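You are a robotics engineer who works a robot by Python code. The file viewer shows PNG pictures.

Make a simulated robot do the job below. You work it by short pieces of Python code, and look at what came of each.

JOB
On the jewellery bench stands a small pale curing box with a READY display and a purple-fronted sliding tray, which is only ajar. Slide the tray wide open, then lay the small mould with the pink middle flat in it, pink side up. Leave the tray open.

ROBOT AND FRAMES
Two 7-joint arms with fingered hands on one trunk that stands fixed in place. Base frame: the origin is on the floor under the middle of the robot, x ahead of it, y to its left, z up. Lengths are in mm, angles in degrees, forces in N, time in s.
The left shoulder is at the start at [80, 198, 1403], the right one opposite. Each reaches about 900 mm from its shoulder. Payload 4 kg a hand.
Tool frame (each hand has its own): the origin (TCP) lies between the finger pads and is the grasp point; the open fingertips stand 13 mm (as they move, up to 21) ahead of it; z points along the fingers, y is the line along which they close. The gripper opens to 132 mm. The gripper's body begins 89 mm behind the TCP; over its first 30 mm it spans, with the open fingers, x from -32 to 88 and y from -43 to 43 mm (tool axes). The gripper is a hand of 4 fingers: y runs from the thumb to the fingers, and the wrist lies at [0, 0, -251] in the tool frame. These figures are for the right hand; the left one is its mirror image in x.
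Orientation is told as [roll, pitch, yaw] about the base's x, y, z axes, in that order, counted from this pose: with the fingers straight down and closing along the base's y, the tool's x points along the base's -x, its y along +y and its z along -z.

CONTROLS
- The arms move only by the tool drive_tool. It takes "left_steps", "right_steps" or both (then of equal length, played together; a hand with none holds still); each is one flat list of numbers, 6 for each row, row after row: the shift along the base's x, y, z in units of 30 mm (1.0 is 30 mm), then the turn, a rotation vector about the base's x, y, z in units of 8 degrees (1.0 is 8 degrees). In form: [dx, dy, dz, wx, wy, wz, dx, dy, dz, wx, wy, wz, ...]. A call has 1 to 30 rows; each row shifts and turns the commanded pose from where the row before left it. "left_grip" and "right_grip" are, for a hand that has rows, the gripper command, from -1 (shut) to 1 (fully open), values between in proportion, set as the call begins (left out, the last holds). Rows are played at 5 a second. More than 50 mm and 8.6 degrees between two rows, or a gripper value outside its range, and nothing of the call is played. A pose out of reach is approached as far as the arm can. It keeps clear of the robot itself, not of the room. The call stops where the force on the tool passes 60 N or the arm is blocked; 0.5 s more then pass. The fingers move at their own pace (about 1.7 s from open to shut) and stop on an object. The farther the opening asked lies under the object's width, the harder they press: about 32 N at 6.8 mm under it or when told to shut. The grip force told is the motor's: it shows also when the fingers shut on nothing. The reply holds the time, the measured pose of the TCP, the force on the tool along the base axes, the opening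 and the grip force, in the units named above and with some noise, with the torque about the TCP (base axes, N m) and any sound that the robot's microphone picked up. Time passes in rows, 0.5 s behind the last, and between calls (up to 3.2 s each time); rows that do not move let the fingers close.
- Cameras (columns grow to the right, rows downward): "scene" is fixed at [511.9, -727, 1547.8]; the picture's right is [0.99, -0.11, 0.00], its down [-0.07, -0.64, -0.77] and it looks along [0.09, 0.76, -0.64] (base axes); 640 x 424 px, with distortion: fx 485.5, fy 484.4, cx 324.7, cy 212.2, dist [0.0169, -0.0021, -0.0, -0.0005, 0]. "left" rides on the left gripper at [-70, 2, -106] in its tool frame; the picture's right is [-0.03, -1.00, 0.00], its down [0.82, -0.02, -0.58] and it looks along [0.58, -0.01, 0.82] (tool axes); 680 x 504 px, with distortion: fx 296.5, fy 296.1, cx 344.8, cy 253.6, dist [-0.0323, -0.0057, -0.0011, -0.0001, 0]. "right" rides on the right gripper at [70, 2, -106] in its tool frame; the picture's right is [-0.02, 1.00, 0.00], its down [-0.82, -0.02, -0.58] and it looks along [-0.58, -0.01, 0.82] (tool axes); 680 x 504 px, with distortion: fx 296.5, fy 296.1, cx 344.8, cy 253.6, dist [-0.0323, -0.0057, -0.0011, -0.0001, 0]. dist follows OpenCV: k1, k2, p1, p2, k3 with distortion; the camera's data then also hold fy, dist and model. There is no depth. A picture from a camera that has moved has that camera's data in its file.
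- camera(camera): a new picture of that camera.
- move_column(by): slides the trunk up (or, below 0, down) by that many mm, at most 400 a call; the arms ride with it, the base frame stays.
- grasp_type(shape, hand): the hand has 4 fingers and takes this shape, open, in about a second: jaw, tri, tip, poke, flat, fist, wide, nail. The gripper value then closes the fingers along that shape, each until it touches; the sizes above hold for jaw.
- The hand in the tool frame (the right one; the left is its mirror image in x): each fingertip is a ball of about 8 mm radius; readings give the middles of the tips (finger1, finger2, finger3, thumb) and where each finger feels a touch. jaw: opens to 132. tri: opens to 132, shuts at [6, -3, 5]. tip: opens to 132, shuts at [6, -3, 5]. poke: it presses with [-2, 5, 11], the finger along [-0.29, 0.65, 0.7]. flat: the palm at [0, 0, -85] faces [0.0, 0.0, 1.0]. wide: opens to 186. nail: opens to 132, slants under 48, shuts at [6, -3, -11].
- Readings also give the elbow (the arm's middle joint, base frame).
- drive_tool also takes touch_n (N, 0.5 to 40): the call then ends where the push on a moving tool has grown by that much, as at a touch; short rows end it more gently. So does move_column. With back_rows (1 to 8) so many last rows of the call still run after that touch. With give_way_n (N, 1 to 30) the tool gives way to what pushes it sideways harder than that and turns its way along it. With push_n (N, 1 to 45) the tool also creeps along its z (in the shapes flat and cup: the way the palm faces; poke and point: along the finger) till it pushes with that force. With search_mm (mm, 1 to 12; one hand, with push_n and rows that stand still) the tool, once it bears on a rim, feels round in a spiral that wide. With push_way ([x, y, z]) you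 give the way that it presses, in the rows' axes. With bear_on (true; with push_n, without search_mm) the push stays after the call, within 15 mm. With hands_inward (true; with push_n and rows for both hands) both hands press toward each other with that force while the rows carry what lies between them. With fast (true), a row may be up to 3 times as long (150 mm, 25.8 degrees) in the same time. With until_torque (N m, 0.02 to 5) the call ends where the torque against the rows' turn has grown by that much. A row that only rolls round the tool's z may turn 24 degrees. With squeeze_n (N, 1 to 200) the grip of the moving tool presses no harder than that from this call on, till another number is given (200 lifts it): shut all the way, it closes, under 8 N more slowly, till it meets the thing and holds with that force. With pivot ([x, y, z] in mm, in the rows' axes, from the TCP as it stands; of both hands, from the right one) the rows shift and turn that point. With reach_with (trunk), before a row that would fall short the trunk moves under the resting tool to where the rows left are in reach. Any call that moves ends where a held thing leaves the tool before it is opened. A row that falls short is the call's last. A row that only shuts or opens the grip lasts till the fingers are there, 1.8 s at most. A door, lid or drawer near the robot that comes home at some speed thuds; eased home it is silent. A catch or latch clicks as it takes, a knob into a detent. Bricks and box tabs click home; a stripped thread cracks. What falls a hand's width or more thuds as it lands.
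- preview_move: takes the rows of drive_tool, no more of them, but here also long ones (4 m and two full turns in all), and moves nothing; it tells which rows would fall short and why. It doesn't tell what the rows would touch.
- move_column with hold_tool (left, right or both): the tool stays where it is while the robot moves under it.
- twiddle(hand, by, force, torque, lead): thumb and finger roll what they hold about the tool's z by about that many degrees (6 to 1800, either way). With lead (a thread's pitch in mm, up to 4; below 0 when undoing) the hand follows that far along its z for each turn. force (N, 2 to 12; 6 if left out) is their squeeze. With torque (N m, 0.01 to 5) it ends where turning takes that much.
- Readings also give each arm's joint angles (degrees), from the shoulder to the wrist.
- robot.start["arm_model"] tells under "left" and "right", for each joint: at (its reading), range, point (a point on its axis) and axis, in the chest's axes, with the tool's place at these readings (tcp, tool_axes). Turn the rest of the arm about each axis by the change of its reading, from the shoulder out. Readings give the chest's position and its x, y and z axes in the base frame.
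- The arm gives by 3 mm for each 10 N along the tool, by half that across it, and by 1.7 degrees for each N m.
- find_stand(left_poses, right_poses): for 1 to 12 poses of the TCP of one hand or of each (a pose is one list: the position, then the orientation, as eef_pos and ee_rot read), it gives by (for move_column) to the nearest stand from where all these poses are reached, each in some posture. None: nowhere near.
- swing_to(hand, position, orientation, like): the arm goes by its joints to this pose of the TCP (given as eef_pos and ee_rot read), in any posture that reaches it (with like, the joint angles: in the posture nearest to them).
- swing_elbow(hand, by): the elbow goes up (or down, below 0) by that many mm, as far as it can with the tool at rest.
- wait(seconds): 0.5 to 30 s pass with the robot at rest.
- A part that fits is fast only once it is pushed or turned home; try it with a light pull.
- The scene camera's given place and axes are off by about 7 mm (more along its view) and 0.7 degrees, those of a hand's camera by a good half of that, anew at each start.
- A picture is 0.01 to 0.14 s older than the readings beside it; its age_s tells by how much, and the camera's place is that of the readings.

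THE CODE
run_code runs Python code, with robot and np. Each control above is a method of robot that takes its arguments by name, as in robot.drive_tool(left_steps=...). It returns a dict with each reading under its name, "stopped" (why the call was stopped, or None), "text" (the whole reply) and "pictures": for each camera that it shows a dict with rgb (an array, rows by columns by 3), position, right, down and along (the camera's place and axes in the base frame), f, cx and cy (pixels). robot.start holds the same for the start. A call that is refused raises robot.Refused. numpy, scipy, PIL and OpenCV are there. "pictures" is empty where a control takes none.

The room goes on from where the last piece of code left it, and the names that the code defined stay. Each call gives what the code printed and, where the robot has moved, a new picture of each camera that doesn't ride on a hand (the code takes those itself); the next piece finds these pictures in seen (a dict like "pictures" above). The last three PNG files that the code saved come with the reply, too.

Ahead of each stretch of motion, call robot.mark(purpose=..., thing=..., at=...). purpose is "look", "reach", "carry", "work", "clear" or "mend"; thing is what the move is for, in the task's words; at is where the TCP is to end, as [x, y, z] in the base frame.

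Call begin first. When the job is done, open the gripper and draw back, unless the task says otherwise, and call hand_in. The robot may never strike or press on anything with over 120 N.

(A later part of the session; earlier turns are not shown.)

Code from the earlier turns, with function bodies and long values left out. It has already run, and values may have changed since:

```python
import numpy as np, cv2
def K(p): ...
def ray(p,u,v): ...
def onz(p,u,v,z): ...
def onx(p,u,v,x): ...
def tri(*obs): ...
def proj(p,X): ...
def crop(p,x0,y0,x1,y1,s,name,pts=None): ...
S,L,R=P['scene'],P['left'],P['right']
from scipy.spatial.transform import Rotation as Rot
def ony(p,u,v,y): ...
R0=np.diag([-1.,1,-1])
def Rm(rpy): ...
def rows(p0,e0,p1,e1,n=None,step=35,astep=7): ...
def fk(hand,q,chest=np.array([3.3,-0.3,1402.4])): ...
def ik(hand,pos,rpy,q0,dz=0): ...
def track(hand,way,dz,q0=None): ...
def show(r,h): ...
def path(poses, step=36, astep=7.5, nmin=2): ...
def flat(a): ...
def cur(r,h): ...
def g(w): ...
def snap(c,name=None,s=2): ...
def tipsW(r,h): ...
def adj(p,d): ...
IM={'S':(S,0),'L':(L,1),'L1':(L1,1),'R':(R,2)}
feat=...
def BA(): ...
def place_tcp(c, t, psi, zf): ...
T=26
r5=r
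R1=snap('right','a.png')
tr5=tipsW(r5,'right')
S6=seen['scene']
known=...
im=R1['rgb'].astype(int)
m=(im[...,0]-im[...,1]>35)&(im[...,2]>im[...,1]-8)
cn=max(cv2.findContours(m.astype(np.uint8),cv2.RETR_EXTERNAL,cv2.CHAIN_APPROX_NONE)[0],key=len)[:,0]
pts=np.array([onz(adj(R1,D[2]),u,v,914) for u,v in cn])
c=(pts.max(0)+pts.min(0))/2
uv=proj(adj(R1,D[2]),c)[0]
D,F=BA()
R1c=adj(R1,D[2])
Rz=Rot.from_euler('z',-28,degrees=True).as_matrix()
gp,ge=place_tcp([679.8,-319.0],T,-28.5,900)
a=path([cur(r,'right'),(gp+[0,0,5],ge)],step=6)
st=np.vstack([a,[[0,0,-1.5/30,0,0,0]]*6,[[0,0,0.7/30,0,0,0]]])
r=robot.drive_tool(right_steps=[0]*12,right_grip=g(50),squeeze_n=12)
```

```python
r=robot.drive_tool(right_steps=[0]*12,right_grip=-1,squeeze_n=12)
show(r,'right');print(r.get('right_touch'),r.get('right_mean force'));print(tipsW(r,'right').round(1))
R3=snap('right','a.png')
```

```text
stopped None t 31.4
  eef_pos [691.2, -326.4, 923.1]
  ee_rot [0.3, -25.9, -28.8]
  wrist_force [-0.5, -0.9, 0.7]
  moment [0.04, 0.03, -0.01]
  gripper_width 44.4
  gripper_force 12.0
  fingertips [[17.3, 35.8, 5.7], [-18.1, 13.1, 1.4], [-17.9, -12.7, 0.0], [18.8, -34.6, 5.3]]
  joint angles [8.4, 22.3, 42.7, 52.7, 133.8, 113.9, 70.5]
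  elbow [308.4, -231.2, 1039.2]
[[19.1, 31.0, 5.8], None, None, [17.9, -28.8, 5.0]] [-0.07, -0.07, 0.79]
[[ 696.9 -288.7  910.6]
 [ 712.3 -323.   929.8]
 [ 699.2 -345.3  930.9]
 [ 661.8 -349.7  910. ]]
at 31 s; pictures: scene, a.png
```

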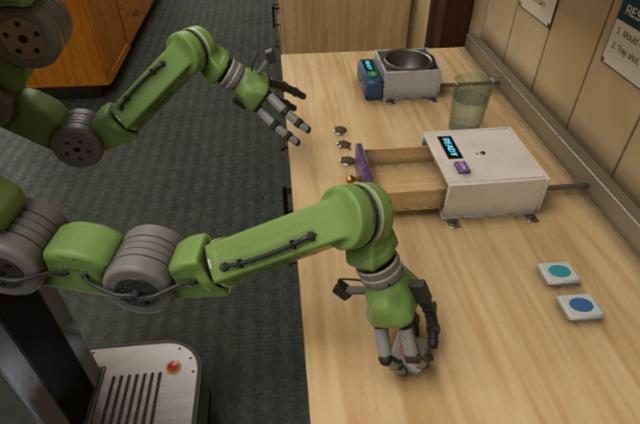

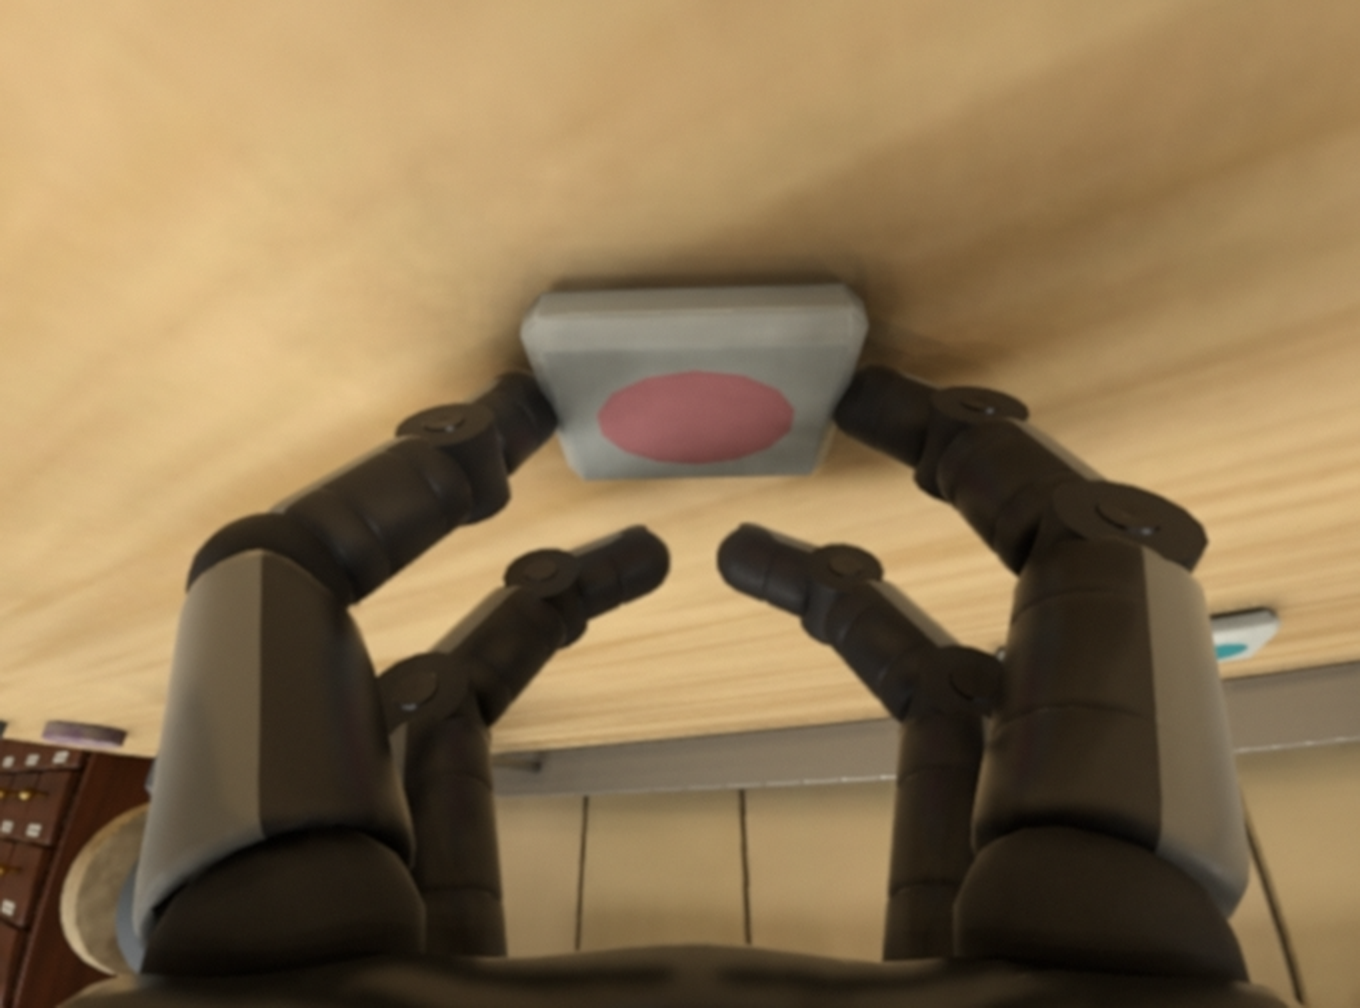

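```python
r6=r
def totool(p,rr,u,v,xt):
    o,d=ray(adj(p,D[2]),u,v);Rr=Rm(rr['right_ee_rot']);o=Rr.T@(o-np.array(rr['right_eef_pos']));d=Rr.T@d
    return (o+d*(xt-o[0])/d[0]).round(1)
for xt in (27,29):
  print('open77 mid',totool(R1,r5,582,263,xt),'edge',totool(R1,r5,625,277,xt),'distal',totool(R1,r5,512,205,xt-1),totool(R1,r5,539,209,xt-1),'thumb distal',totool(R1,r5,194,214,xt-1),'base',totool(R1,r5,555,420,xt))
  print('grip mid',totool(R3,r6,565.5,257.5,xt),'edge',totool(R3,r6,605,272,xt),'distal',totool(R3,r6,490,204,xt-1))
  print('open132 mid',totool(R,robot.start,585,263,xt),'edge',totool(R,robot.start,626,277,xt),'distal',totool(R,robot.start,555,207,xt-1))
print('thumb mid edge',totool(R1,r5,70,300,18),totool(R3,r6,93,290,18))
crop(snap('scene'),320,250,460,390,7,'b.png')
```

```text
open77 mid [ 27.   57.1 -47.8] edge [ 27.   63.7 -53.3] distal [ 26.   55.7 -14.7] [ 26.   63.2 -17.8] thumb distal [ 26.  -48.3 -17.3] base [ 27.   29.9 -83.5]
grip mid [ 27.   54.2 -48.2] edge [ 27.   60.  -53.9] distal [ 26.   48.4 -17.2]
open132 mid [ 27.   57.8 -48.2] edge [ 27.   64.  -53.8] distal [ 26.   69.4 -16.3]
open77 mid [ 29.   54.5 -50.4] edge [ 29.   60.8 -55.6] distal [ 28.   53.2 -18.7] [ 28.   60.3 -21.7] thumb distal [ 28.  -46.  -21.2] base [ 29.   28.5 -84.4]
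grip mid [ 29.   51.7 -50.8] edge [ 29.   57.3 -56.3] distal [ 28.   46.3 -21.2]
open132 mid [ 29.   55.1 -50.7] edge [ 29.   61.1 -56.1] distal [ 28.   66.3 -20.2]
thumb mid edge [ 18.  -71.2 -48.7] [ 18.  -66.  -47.5]
at 31 s; pictures: b.png
```

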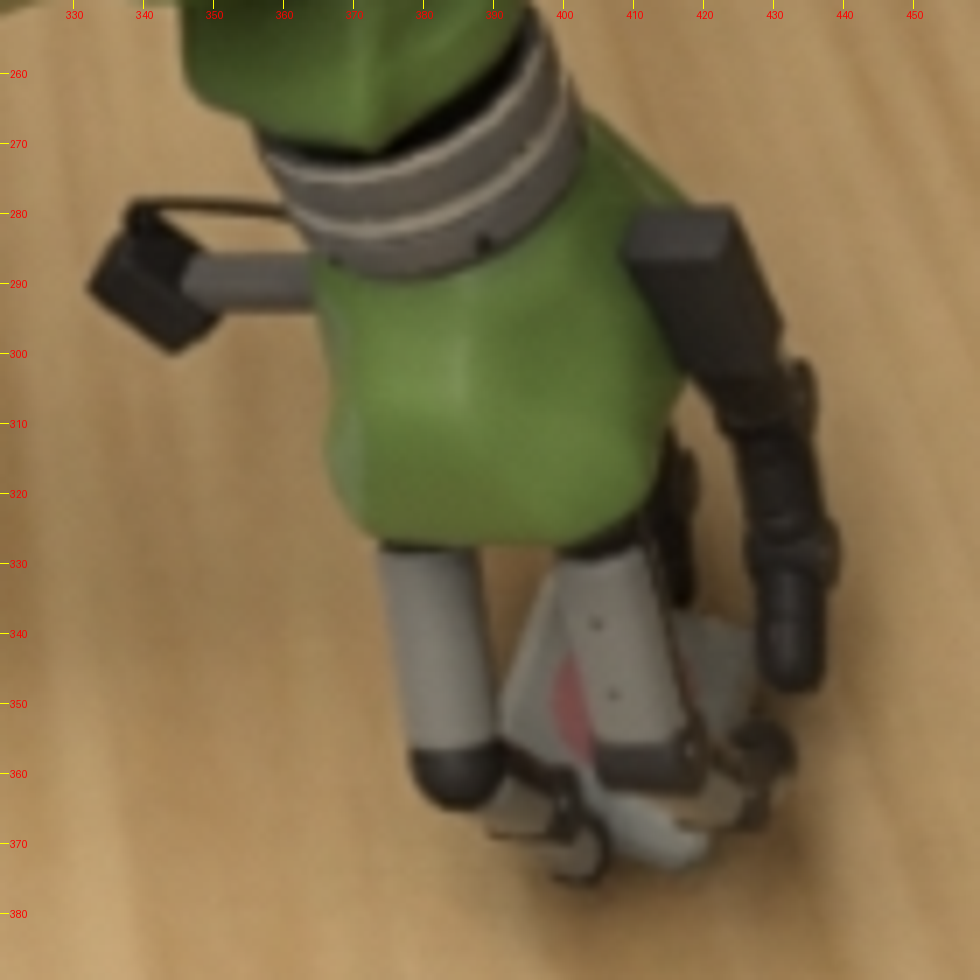

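```python
def handpts(w):
    P_=[]
    for sx in (18,-18):
        for sy in (1,-1):
            ch=np.array([[sx,sy*(w/2+8),5,10],[sx,sy*(w/2+17),-15,11],[sx,sy*58,-47,12.5],[sx,sy*35,-100,12]],float)
            for a,b in zip(ch[:-1],ch[1:]):
                for s in np.linspace(0,1,6):P_.append(a*(1-s)+b*s)
    P_+= [[76,10,-115,20],[76,-10,-115,20],[50,0,-120,10],[10,20,-112,25],[10,-20,-112,25],[-10,20,-112,25],[-10,-20,-112,25]]
    return np.array(P_)
OB={'panel':([670,-9,910],[683,169,979]),'wallR':([683,0,914],[850,5.5,965]),'wallL':([683,155.5,914],[850,161,965]),'top':([819,-18,980],[1018,178,991]),'knob':([638,71,935],[671,90,954])}
def clear(p,e,w):
    H=handpts(w);X=H[:,:3]@Rm(e).T+p
    return {k:round(float((np.linalg.norm(np.maximum(np.maximum(np.array(a)-X,X-np.array(b)),0),axis=1)-H[:,3]).min()),1) for k,(a,b) in OB.items()}
res=[]
for psi in range(0,41,5):
    for x in range(750,790,3):
        for y in range(74,100,2):
            e=[0,-T,psi];p=np.array([x,y,944.5])
            m=min(min(clear(p+s*np.array([0,0,1.]),e,66).values()) for s in (0,10,20,35,50))
            res.append((m,psi,x,y))
res.sort(reverse=True)
for psi in range(0,41,5):
    b=[q for q in res if q[1]==psi][0];print(b,clear(np.array([b[2],b[3],944.5]),[0,-T,psi],66))
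```

```text
(7.6, 0, 783, 80) {'panel': 16.0, 'wallR': 7.6, 'wallL': 8.5, 'top': 18.9, 'knob': 40.5}
(7.8, 5, 777, 84) {'panel': 17.0, 'wallR': 8.8, 'wallL': 7.8, 'top': 20.4, 'knob': 40.5}
(7.4, 10, 774, 86) {'panel': 17.3, 'wallR': 8.5, 'wallL': 7.4, 'top': 19.2, 'knob': 40.5}
(6.8, 15, 771, 86) {'panel': 17.2, 'wallR': 6.8, 'wallL': 7.7, 'top': 18.0, 'knob': 40.8}
(6.3, 20, 771, 88) {'panel': 16.3, 'wallR': 7.4, 'wallL': 6.3, 'top': 14.1, 'knob': 42.2}
(6.7, 25, 768, 88) {'panel': 14.2, 'wallR': 6.7, 'wallL': 7.1, 'top': 13.2, 'knob': 45.2}
(6.4, 30, 765, 90) {'panel': 8.6, 'wallR': 8.1, 'wallL': 6.4, 'top': 12.5, 'knob': 39.7}
(5.4, 35, 765, 92) {'panel': 6.1, 'wallR': 10.1, 'wallL': 6.1, 'top': 8.8, 'knob': 36.1}
(3.5, 40, 765, 96) {'panel': 4.0, 'wallR': 13.9, 'wallL': 4.1, 'top': 5.4, 'knob': 33.8}
at 31 s; pictures: none, as the robot has not moved
```

```python
pe=[0,-T,12];pp=np.array([771,86,944.7])
p0=np.array(r['right_eef_pos'])
full=path([cur(r,'right'),(p0+[0,3,32],r['right_ee_rot']),([705,-225,1012],[0,-T,-19]),([742,-40,1035],[0,-T,0]),(pp+[-4,-1,72],pe)])
full=np.vstack([full,path([(pp+[-4,-1,72],pe),(pp+[0,0,-4],pe)],step=15)])
print(robot.preview_move(right_steps=flat(full))['text'])
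robot.mark(purpose='carry',thing='small mould with the pink middle',at=flat(pp))
r=robot.drive_tool(right_steps=flat(np.array([[0,0,4,0,0,0],[0,0,8,0,0,0],[0,1,10,0,0,0],[0,2,10,0,0,0]])/30))
show(r,'right');print(r.get('right_touch'))
R4=snap('right','a.png')
```

```text
every row is in reach
right fingertips at the last pose, as now bent (base frame): [[751.0, 119.0, 929.0], [786.0, 103.0, 948.0], [791.0, 78.0, 949.0], [766.0, 51.0, 929.0]]
stopped None t 32.6
  eef_pos [692.9, -322.3, 956.2]
  ee_rot [0.2, -25.9, -28.8]
  wrist_force [-0.5, 0.2, 0.3]
  moment [0.02, -0.01, 0.01]
  gripper_width 44.4
  gripper_force 12.1
  fingertips [[17.3, 35.8, 5.7], [-18.1, 13.1, 1.4], [-17.9, -12.7, 0.0], [18.8, -34.6, 5.3]]
  joint angles [8.0, 24.1, 45.6, 51.5, 130.8, 119.0, 67.5]
  elbow [314.9, -230.6, 1055.9]
[[18.5, 31.1, 5.4], None, None, [17.9, -29.3, 4.8]]
at 33 s; pictures: scene, a.png
```

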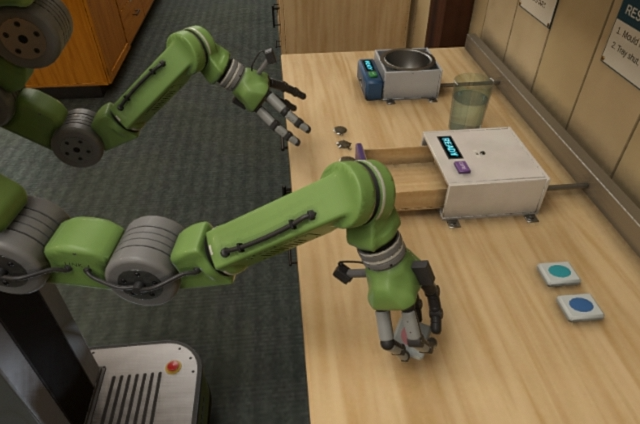

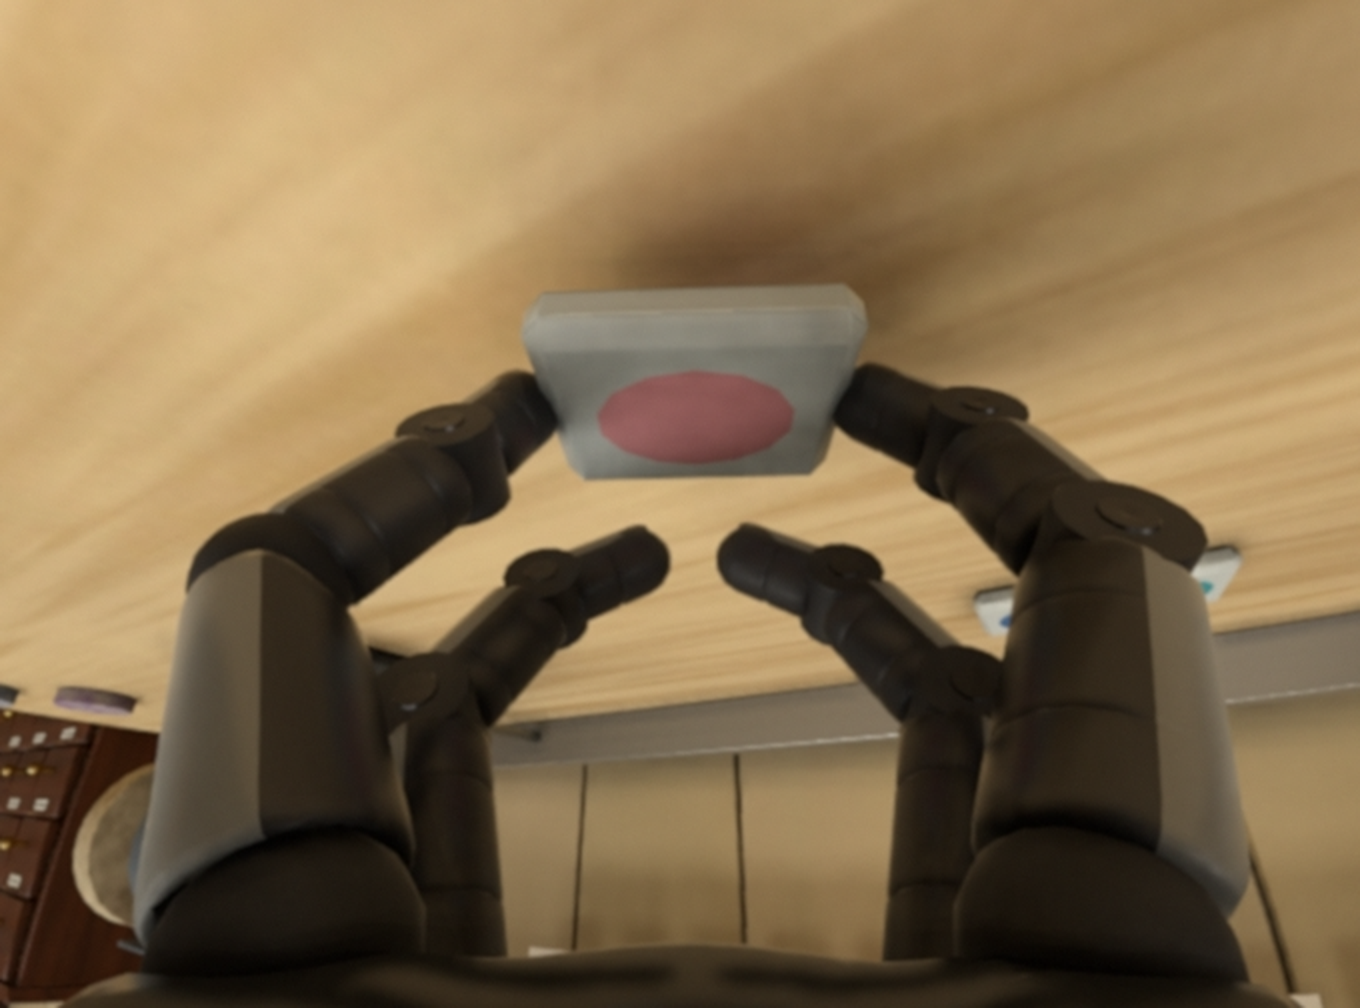

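```python
st=path([cur(r,'right'),([708,-225,1010],[0,-T,-19]),([745,-40,1033],[0,-T,0]),(pp+[-3,-1,72],pe)],step=32)
X=np.cumsum(st[:,:3]*30,0)+r['right_eef_pos']
Rq=Rm(r['right_ee_rot'])
for x,s in zip(X,st):
    Rq=Rot.from_rotvec(s[3:]*8,degrees=True).as_matrix()@Rq
    e_=Rot.from_matrix(Rq@R0).as_euler('xyz',degrees=True)
    print(x.round(0),e_.round(0),min(clear(x,e_,55).values()))
pv=robot.preview_move(right_steps=flat(st))['text'];print(pv)
assert 'every row is in reach' in pv
r=robot.drive_tool(right_steps=flat(st))
show(r,'right');print(r.get('right_touch'));r7=r
R5=snap('right','a.png');L5=snap('left','b.png')
```

```text
[ 695. -309.  964.] [  0. -26. -27.] 220.4
[ 699. -283.  981.] [  0. -26. -25.] 196.9
[ 703. -257.  995.] [  0. -26. -22.] 174.7
[ 707. -229. 1008.] [  0. -26. -19.] 153.7
[ 712. -201. 1018.] [  0. -26. -16.] 133.7
[ 718. -172. 1026.] [  0. -26. -13.] 114.6
[ 724. -142. 1031.] [  0. -26. -10.] 94.8
[ 730. -111. 1034.] [ -0. -26.  -7.] 75.7
[ 737.  -81. 1034.] [ -0. -26.  -4.] 60.0
[ 743.  -50. 1034.] [ -0. -26.  -1.] 48.0
[ 749.  -20. 1031.] [ -0. -26.   2.] 44.8
[ 755.   10. 1028.] [ -0. -26.   5.] 46.9
[ 760.   40. 1024.] [ -0. -26.   8.] 36.4
[ 765.   70. 1019.] [  0. -26.  11.] 32.9
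[ 768.   85. 1017.] [ -0. -26.  12.] 28.8
every row is in reach
right fingertips at the last pose, as now bent (base frame): [[746.0, 117.0, 1004.0], [781.0, 101.0, 1023.0], [786.0, 76.0, 1024.0], [761.0, 49.0, 1004.0]]
stopped None t 36.9
  eef_pos [768.7, 83.5, 1016.5]
  ee_rot [0.0, -26.1, 12.0]
  wrist_force [0.7, -0.2, -0.4]
  moment [0.01, -0.03, 0.02]
  gripper_width 44.6
  gripper_force 12.1
  fingertips [[17.3, 35.8, 5.7], [-18.1, 13.1, 1.4], [-17.9, -12.7, 0.0], [18.8, -34.6, 5.3]]
  joint angles [-24.1, 69.6, 11.3, 25.6, 145.2, 97.0, 72.2]
  elbow [378.8, -63.2, 1189.3]
[[18.4, 31.2, 6.0], None, None, [18.4, -28.9, 4.8]]
at 37 s; pictures: scene, a.png, b.png
```

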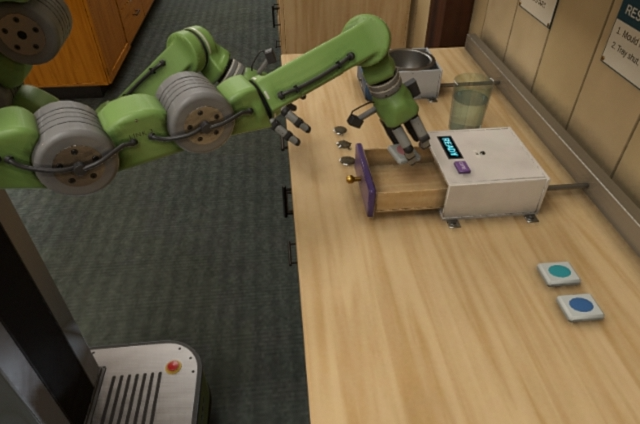

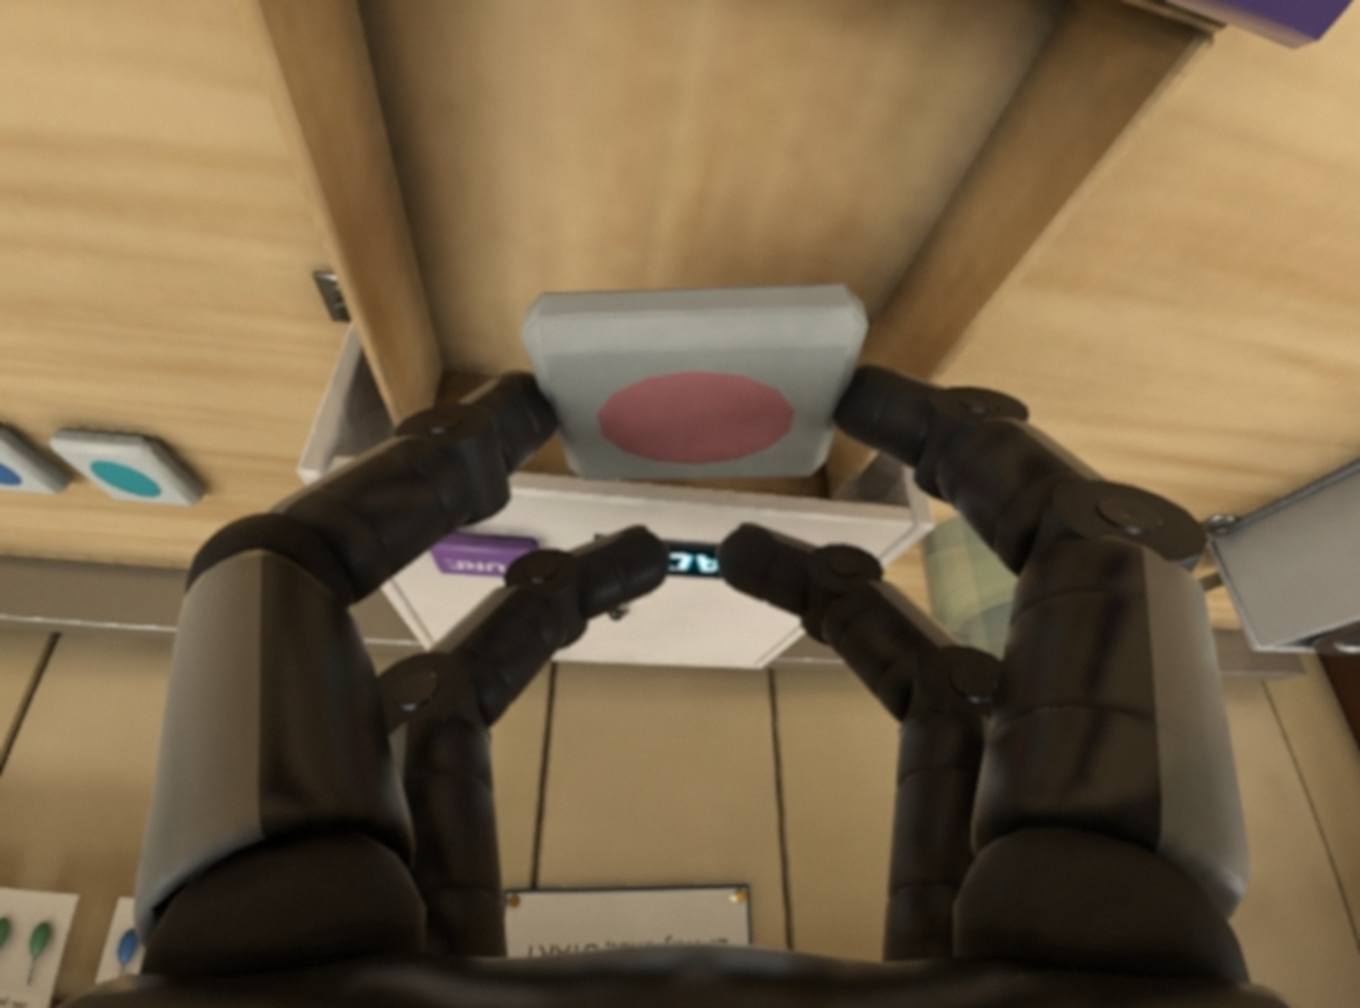

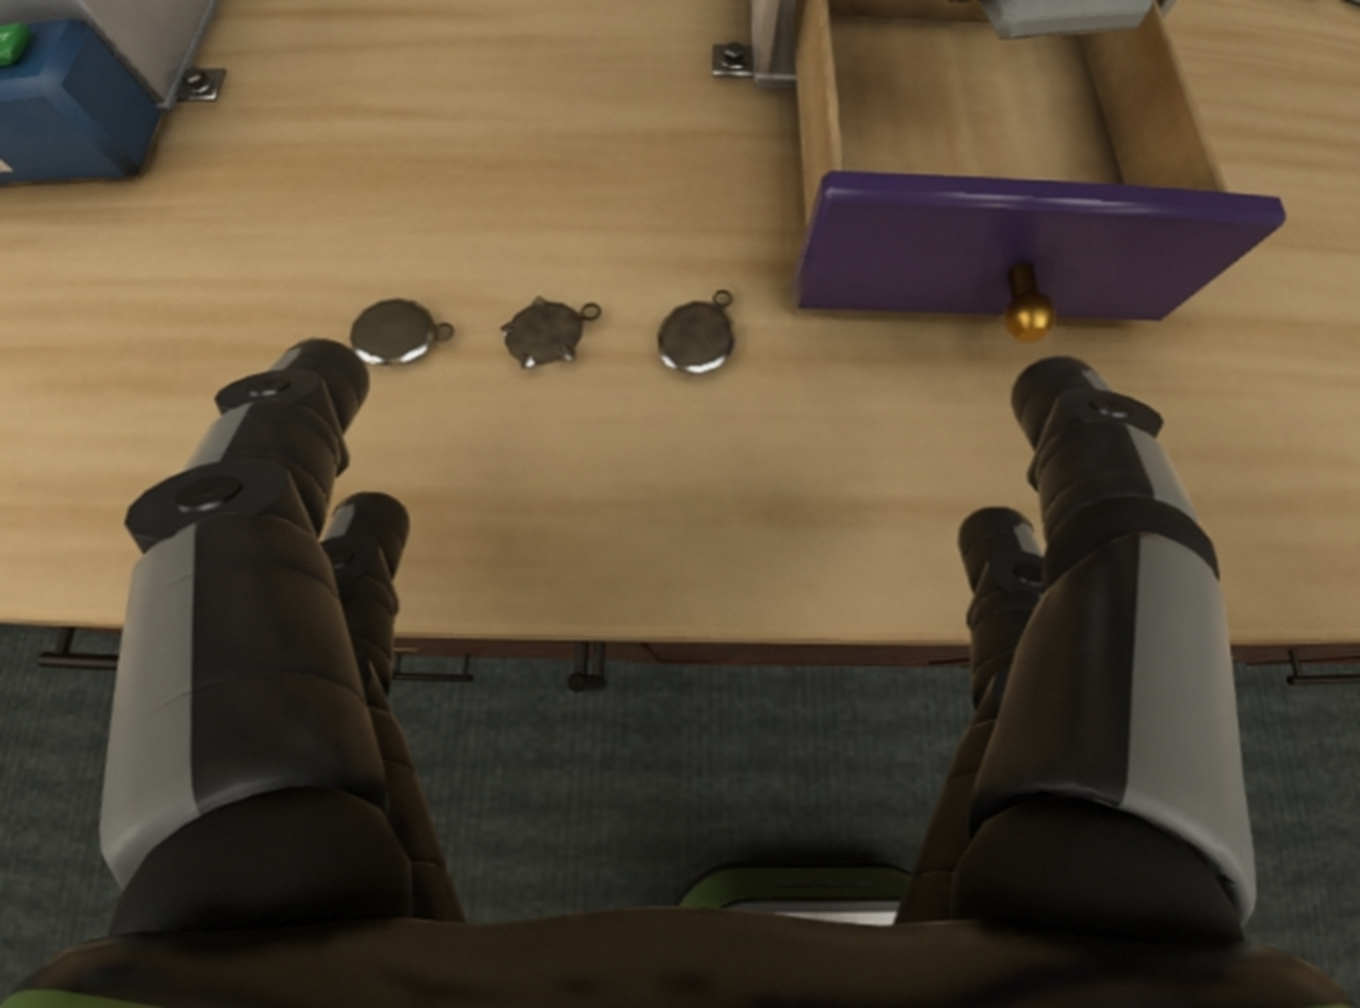

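```python
R5c=adj(R5,D[2])
wl=[onz(R5c,u,v,964) for u,v in [(600,20),(480,172)]];wr=[onz(R5c,u,v,964) for u,v in [(128,0),(175,150)]]
print('walls',np.round(wl,1),np.round(wr,1),'floor',[onz(R5c,u,v,922).round(1) for u,v in [(180,0),(220,185),(533,0),(440,155)]])
yc=(np.mean(wl,0)[1]+np.mean(wr,0)[1])/2;print(yc)
assert abs(yc-80.5)<4
a=path([(pp+[-3,-1,72],pe),(pp+[0,0,6],pe)],step=5)
st=np.vstack([a,[[0,0,-1.5/30,0,0,0]]*9])
r=robot.drive_tool(right_steps=flat(st),touch_n=2.5)
show(r,'right');print(r.get('right_touch'))
R6=snap('right','a.png');crop(snap('left'),340,0,660,180,4,'b.png')
```

```text
walls [[689.2 156.8 964. ]
 [764.4 157.5 964. ]] [[ 7.138e+02  2.000e+00  9.640e+02]
 [ 7.777e+02 -4.000e-01  9.640e+02]] floor [array([729.8,   3.1, 922. ]), array([851.5,   1.4, 922. ]), array([700.3, 154.9, 922. ]), array([792.5, 155.6, 922. ])]
78.96759738854351
stopped stopped in row 22 (right hand): the force on the tool changed by as much as was asked; the commanded pose now lies on the row's line, as far along as the tool got t 41.8
  eef_pos [768.7, 86.3, 945.3]
  ee_rot [0.1, -26.1, 12.0]
  wrist_force [-0.6, 0.3, 1.0]
  moment [0.04, 0.04, -0.04]
  gripper_width 44.8
  gripper_force 12.1
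  fingertips [[17.3, 35.8, 5.7], [-18.1, 13.1, 1.4], [-17.9, -12.7, 0.0], [18.8, -34.6, 5.3]]
  joint angles [-24.2, 68.7, 4.0, 25.6, 149.4, 86.3, 77.5]
  elbow [378.5, -64.5, 1161.6]
[[18.7, 32.1, 5.9], None, None, [17.9, -29.5, 5.1]]
at 42 s; pictures: scene, a.png, b.png
```

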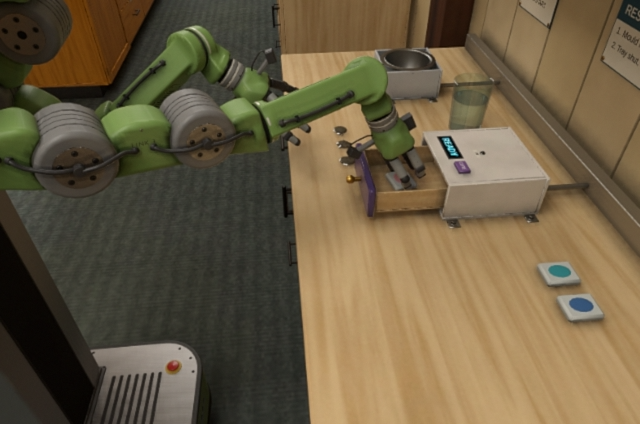

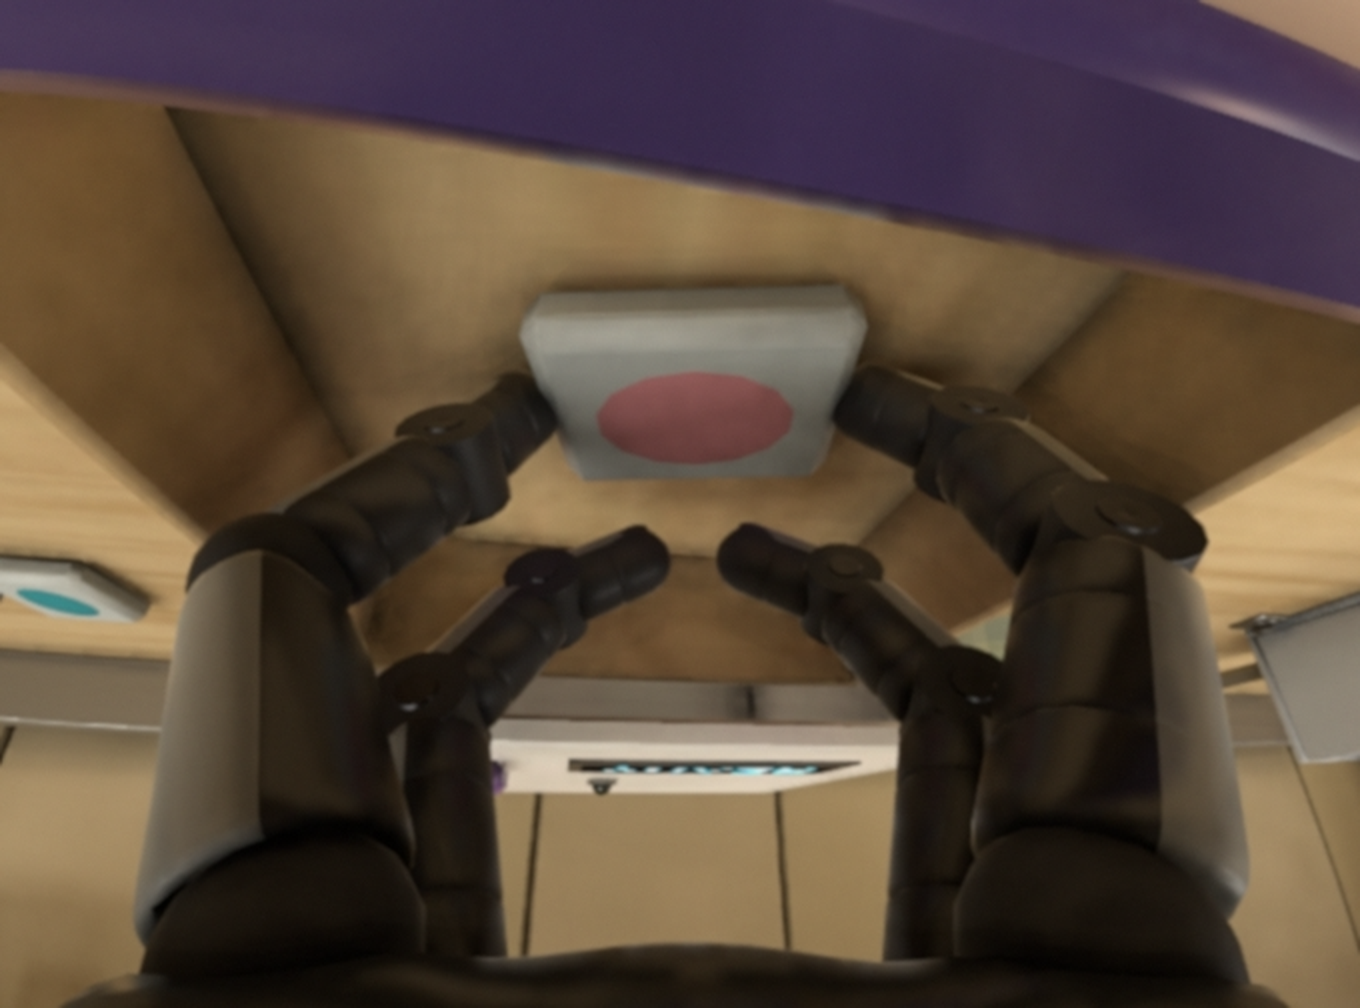

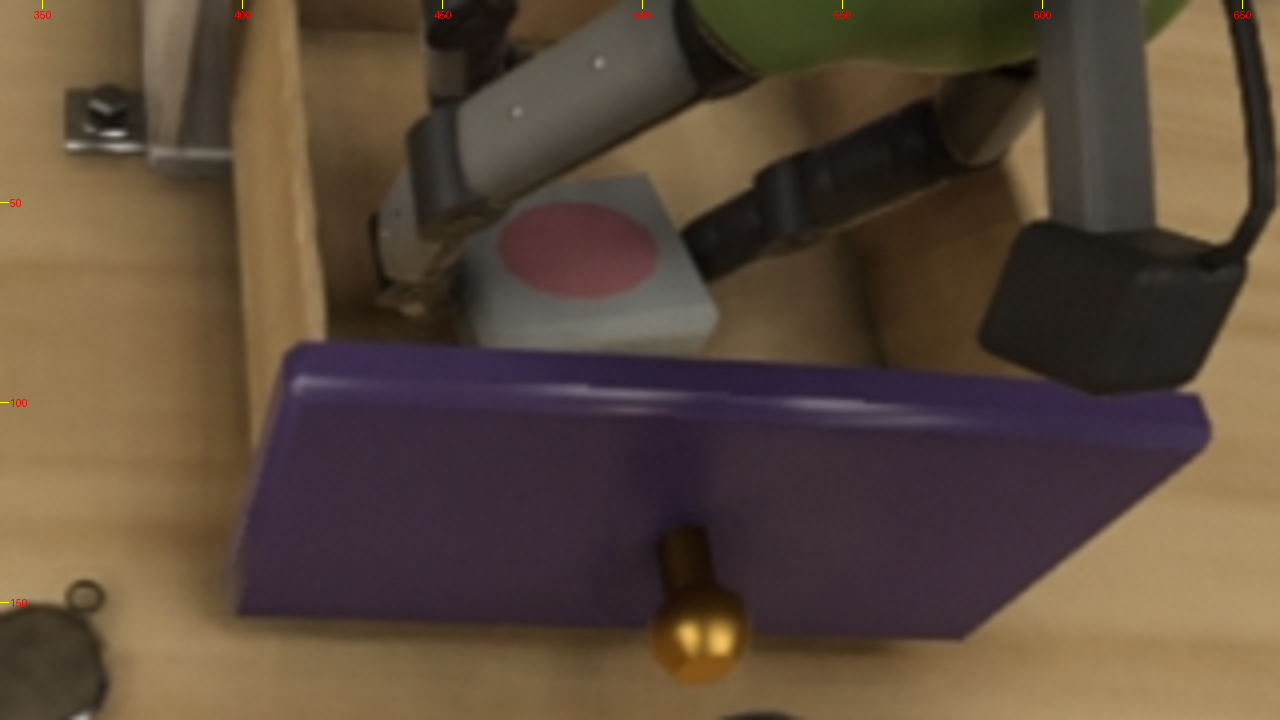

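```python
robot.mark(purpose='clear',thing='small mould with the pink middle',at=[620,-110,1075])
r=robot.drive_tool(right_steps=[0]*6,right_grip=g(68))
show(r,'right');print(r.get('right_touch'))
R7=snap('right','a.png')
```

```text
stopped None t 43.3
  eef_pos [771.2, 85.9, 944.9]
  ee_rot [0.0, -26.1, 12.0]
  wrist_force [0.5, 1.4, 0.9]
  moment [0.0, -0.01, 0.0]
  gripper_width 70.4
  gripper_force 0.1
  fingertips [[18.5, 49.1, 4.6], [-18.2, 40.5, 5.4], [-17.5, -42.3, 6.1], [18.1, -41.8, 4.3]]
  joint angles [-24.1, 68.9, 3.9, 25.5, 149.4, 86.2, 77.5]
  elbow [377.2, -62.3, 1166.0]
None
at 43 s; pictures: scene, a.png
```

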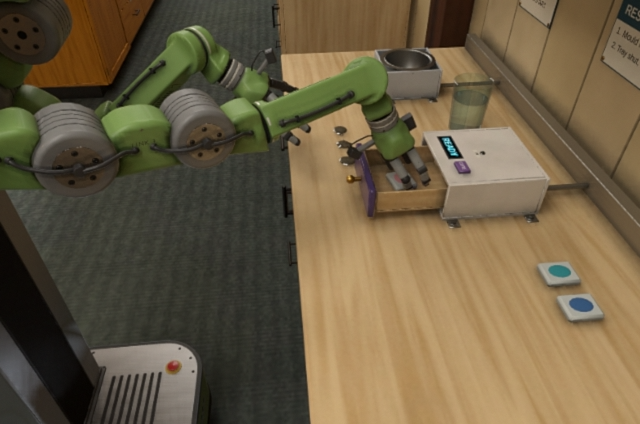

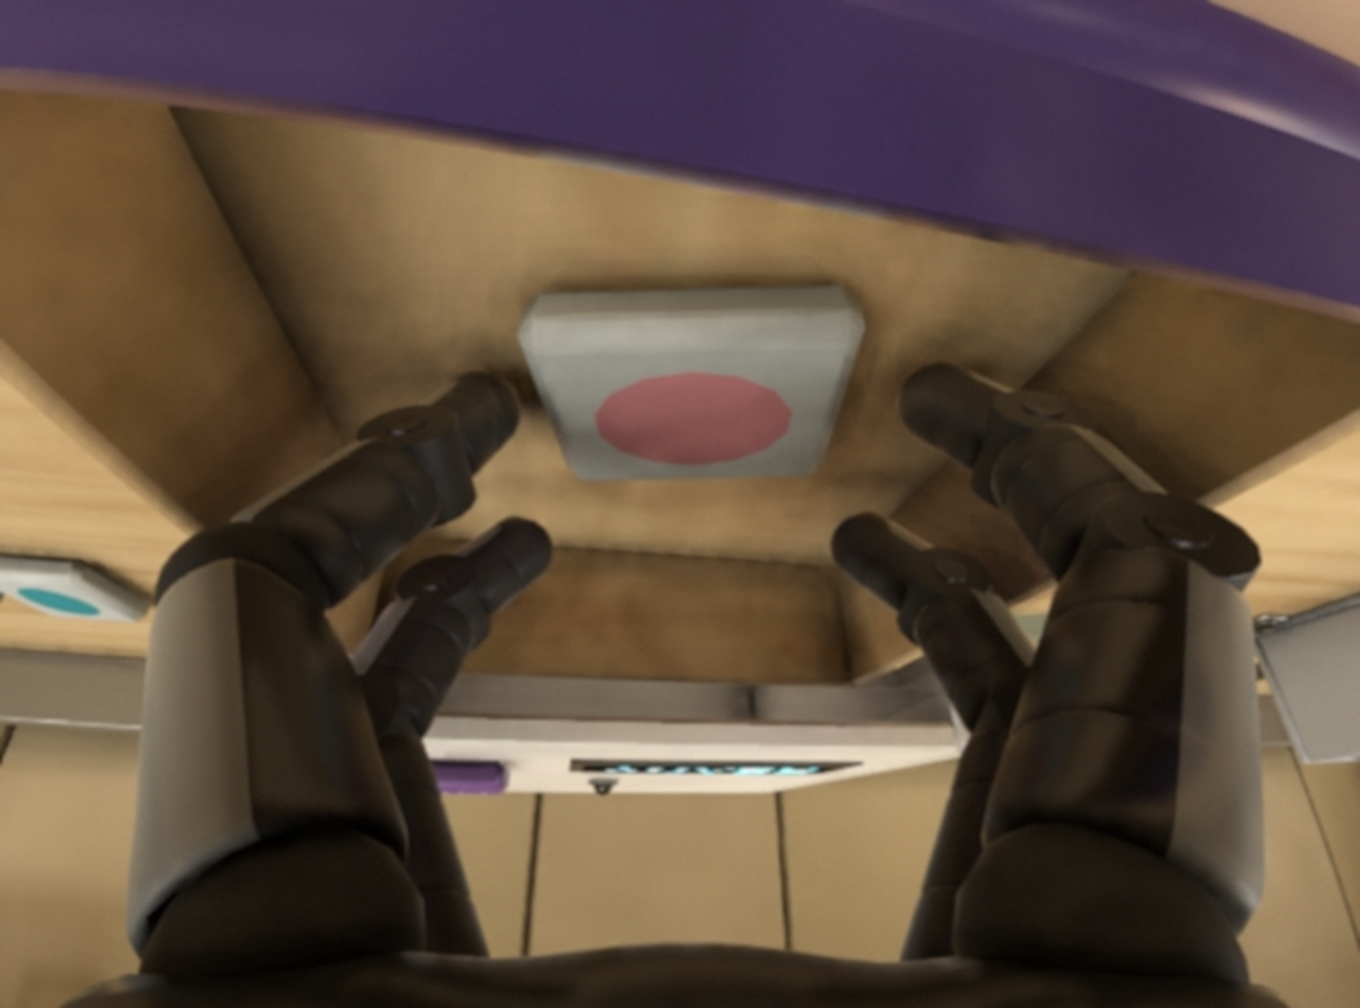

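```python
p0=np.array(r['right_eef_pos']);e0=r['right_ee_rot']
a=path([(p0,e0),(p0+[-6,-2,82],e0)],step=22)
b=path([(p0+[-6,-2,82],e0),([715,25,1055],[0,-T,9]),([620,-110,1060],[0,-T,0])],step=36)
print([min(clear(x,e0,72).values()) for x in np.cumsum(a[:,:3]*30,0)+p0],[min(clear(x,e0,132).values()) for x in np.cumsum(b[:,:3]*30,0)+p0+[-6,-2,82]])
pv=robot.preview_move(right_steps=flat(np.vstack([a,b])))['text'];print(pv)
assert 'every row is in reach' in pv
r=robot.drive_tool(right_steps=flat(a))
assert r['stopped'] is None, r['text']
r=robot.drive_tool(right_steps=flat(b),right_grip=1)
show(r,'right')
S9=snap('scene');crop(S9,330,110,560,240,6,'a.png');L9=snap('left','b.png')
print('knob now',tri((adj(S9,D[0]),350.2,178.8),(adj(L9,D[1]),514.5,157.5)))
```

```text
[8.3, 13.0, 15.9, 29.0, 37.5] [45.8, 48.9, 55.0, 61.0, 68.0, 77.1, 84.0, 90.0]
every row is in reach
right fingertips at the last pose, as now bent (base frame): [[605.0, -61.0, 1048.0], [637.0, -69.0, 1063.0], [638.0, -152.0, 1063.0], [605.0, -152.0, 1048.0]]
stopped None t 47.6
  eef_pos [619.2, -109.7, 1059.5]
  ee_rot [-0.3, -26.0, 0.3]
  wrist_force [0.1, -1.0, -1.5]
  moment [0.02, -0.02, 0.02]
  gripper_width 132.1
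  gripper_force 0.1
  fingertips [[18.2, 74.5, 6.3], [-17.8, 73.6, 5.4], [-17.8, -73.5, 4.7], [18.4, -74.5, 5.5]]
  joint angles [-11.6, 10.9, 70.0, 56.9, 115.2, 146.7, 39.0]
  elbow [279.6, -156.0, 1087.5]
knob now (array([646.3,  79.4, 945. ]), [0.4, 0.4])
at 48 s; pictures: scene, a.png, b.png
```

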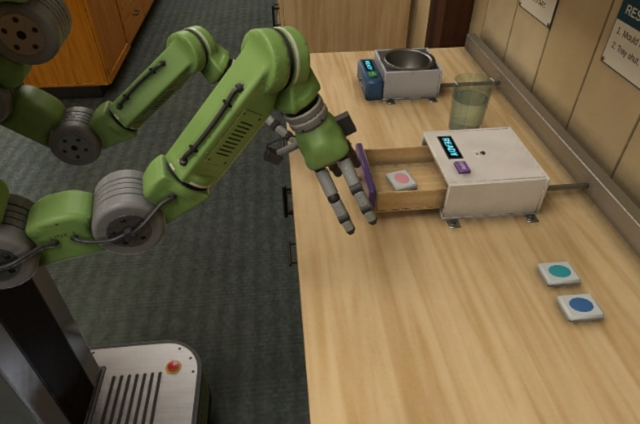

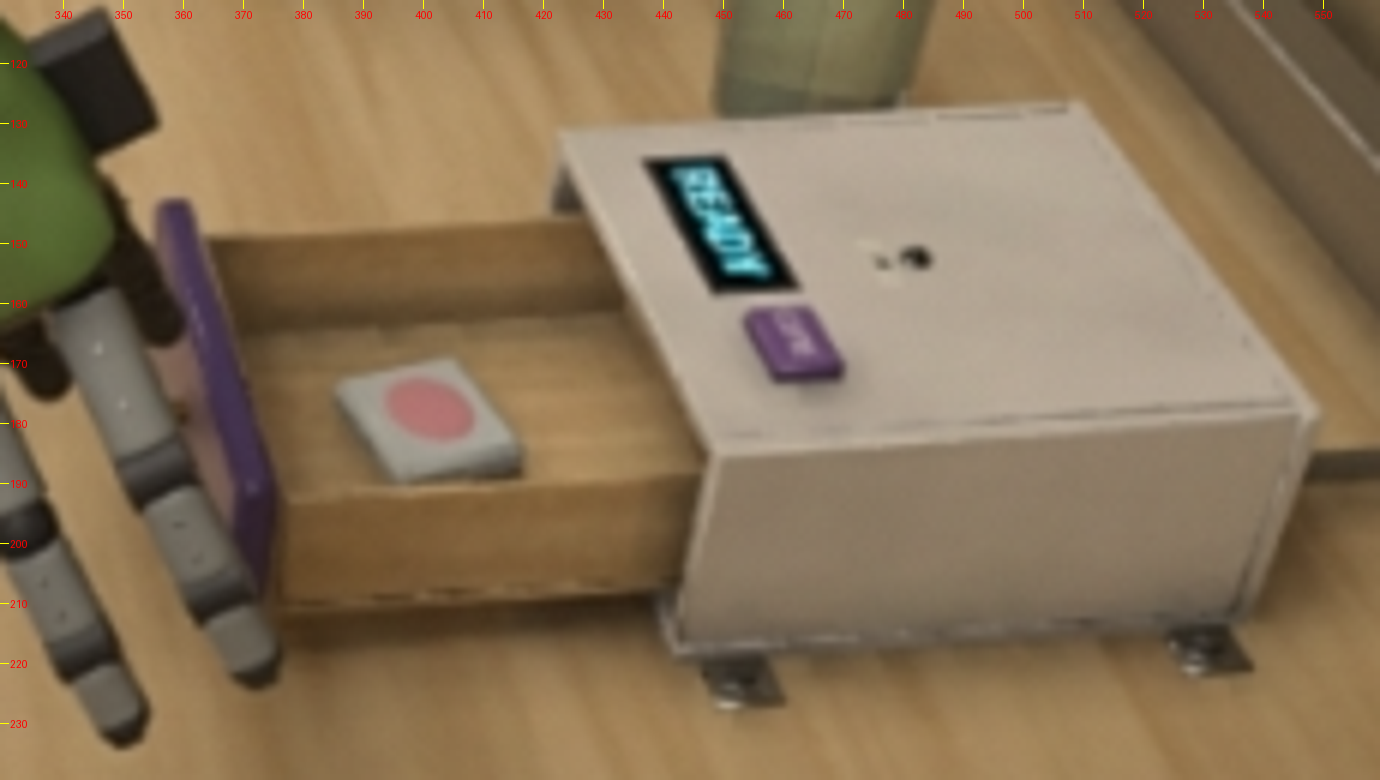

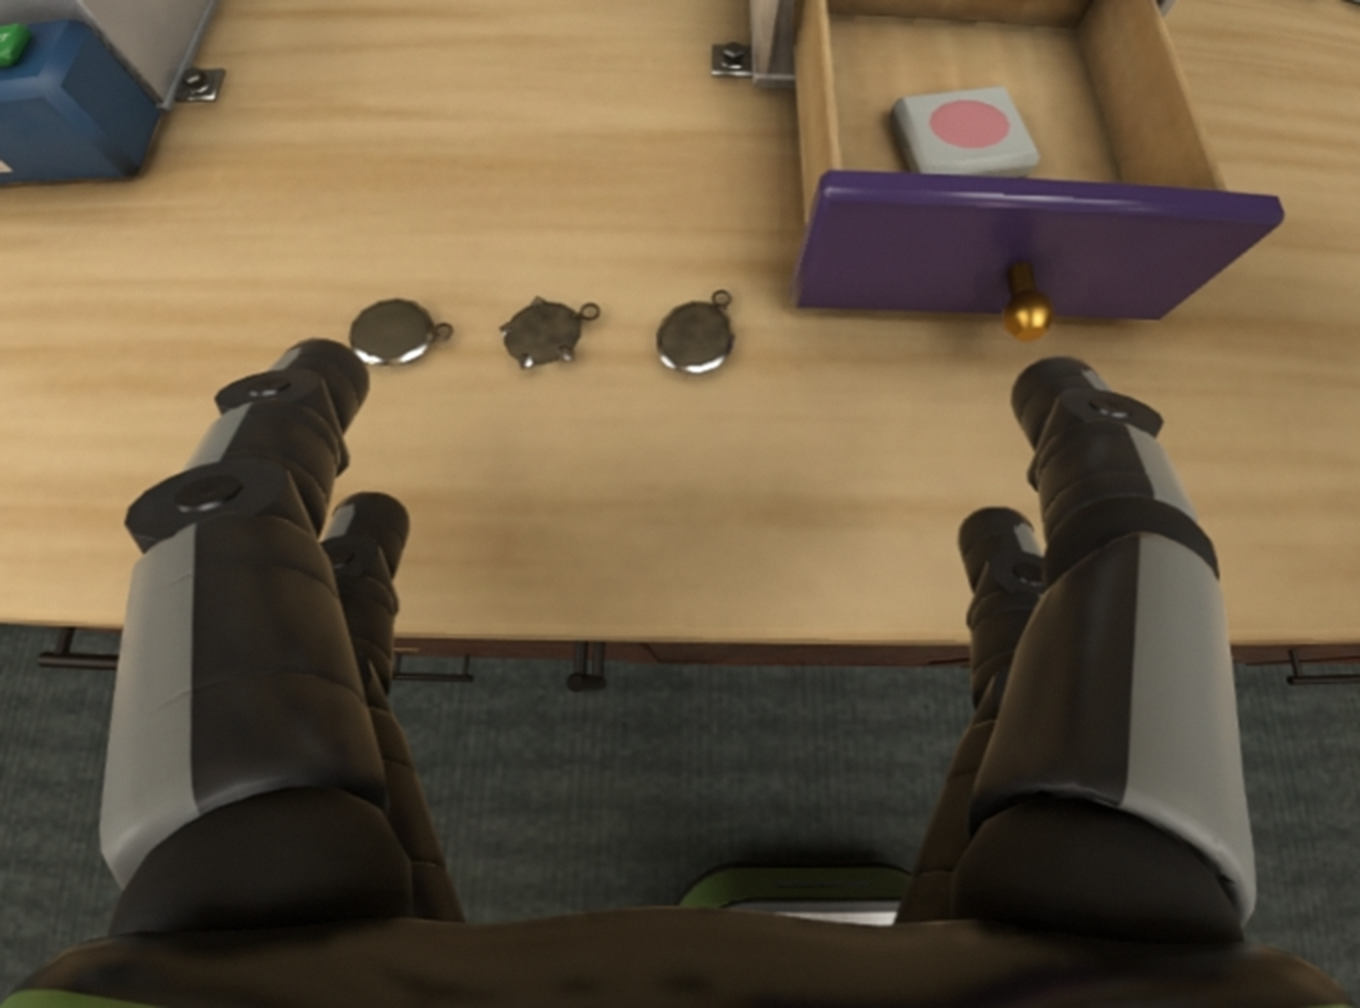

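Request:
hand_in()

```text
Handed in.
```

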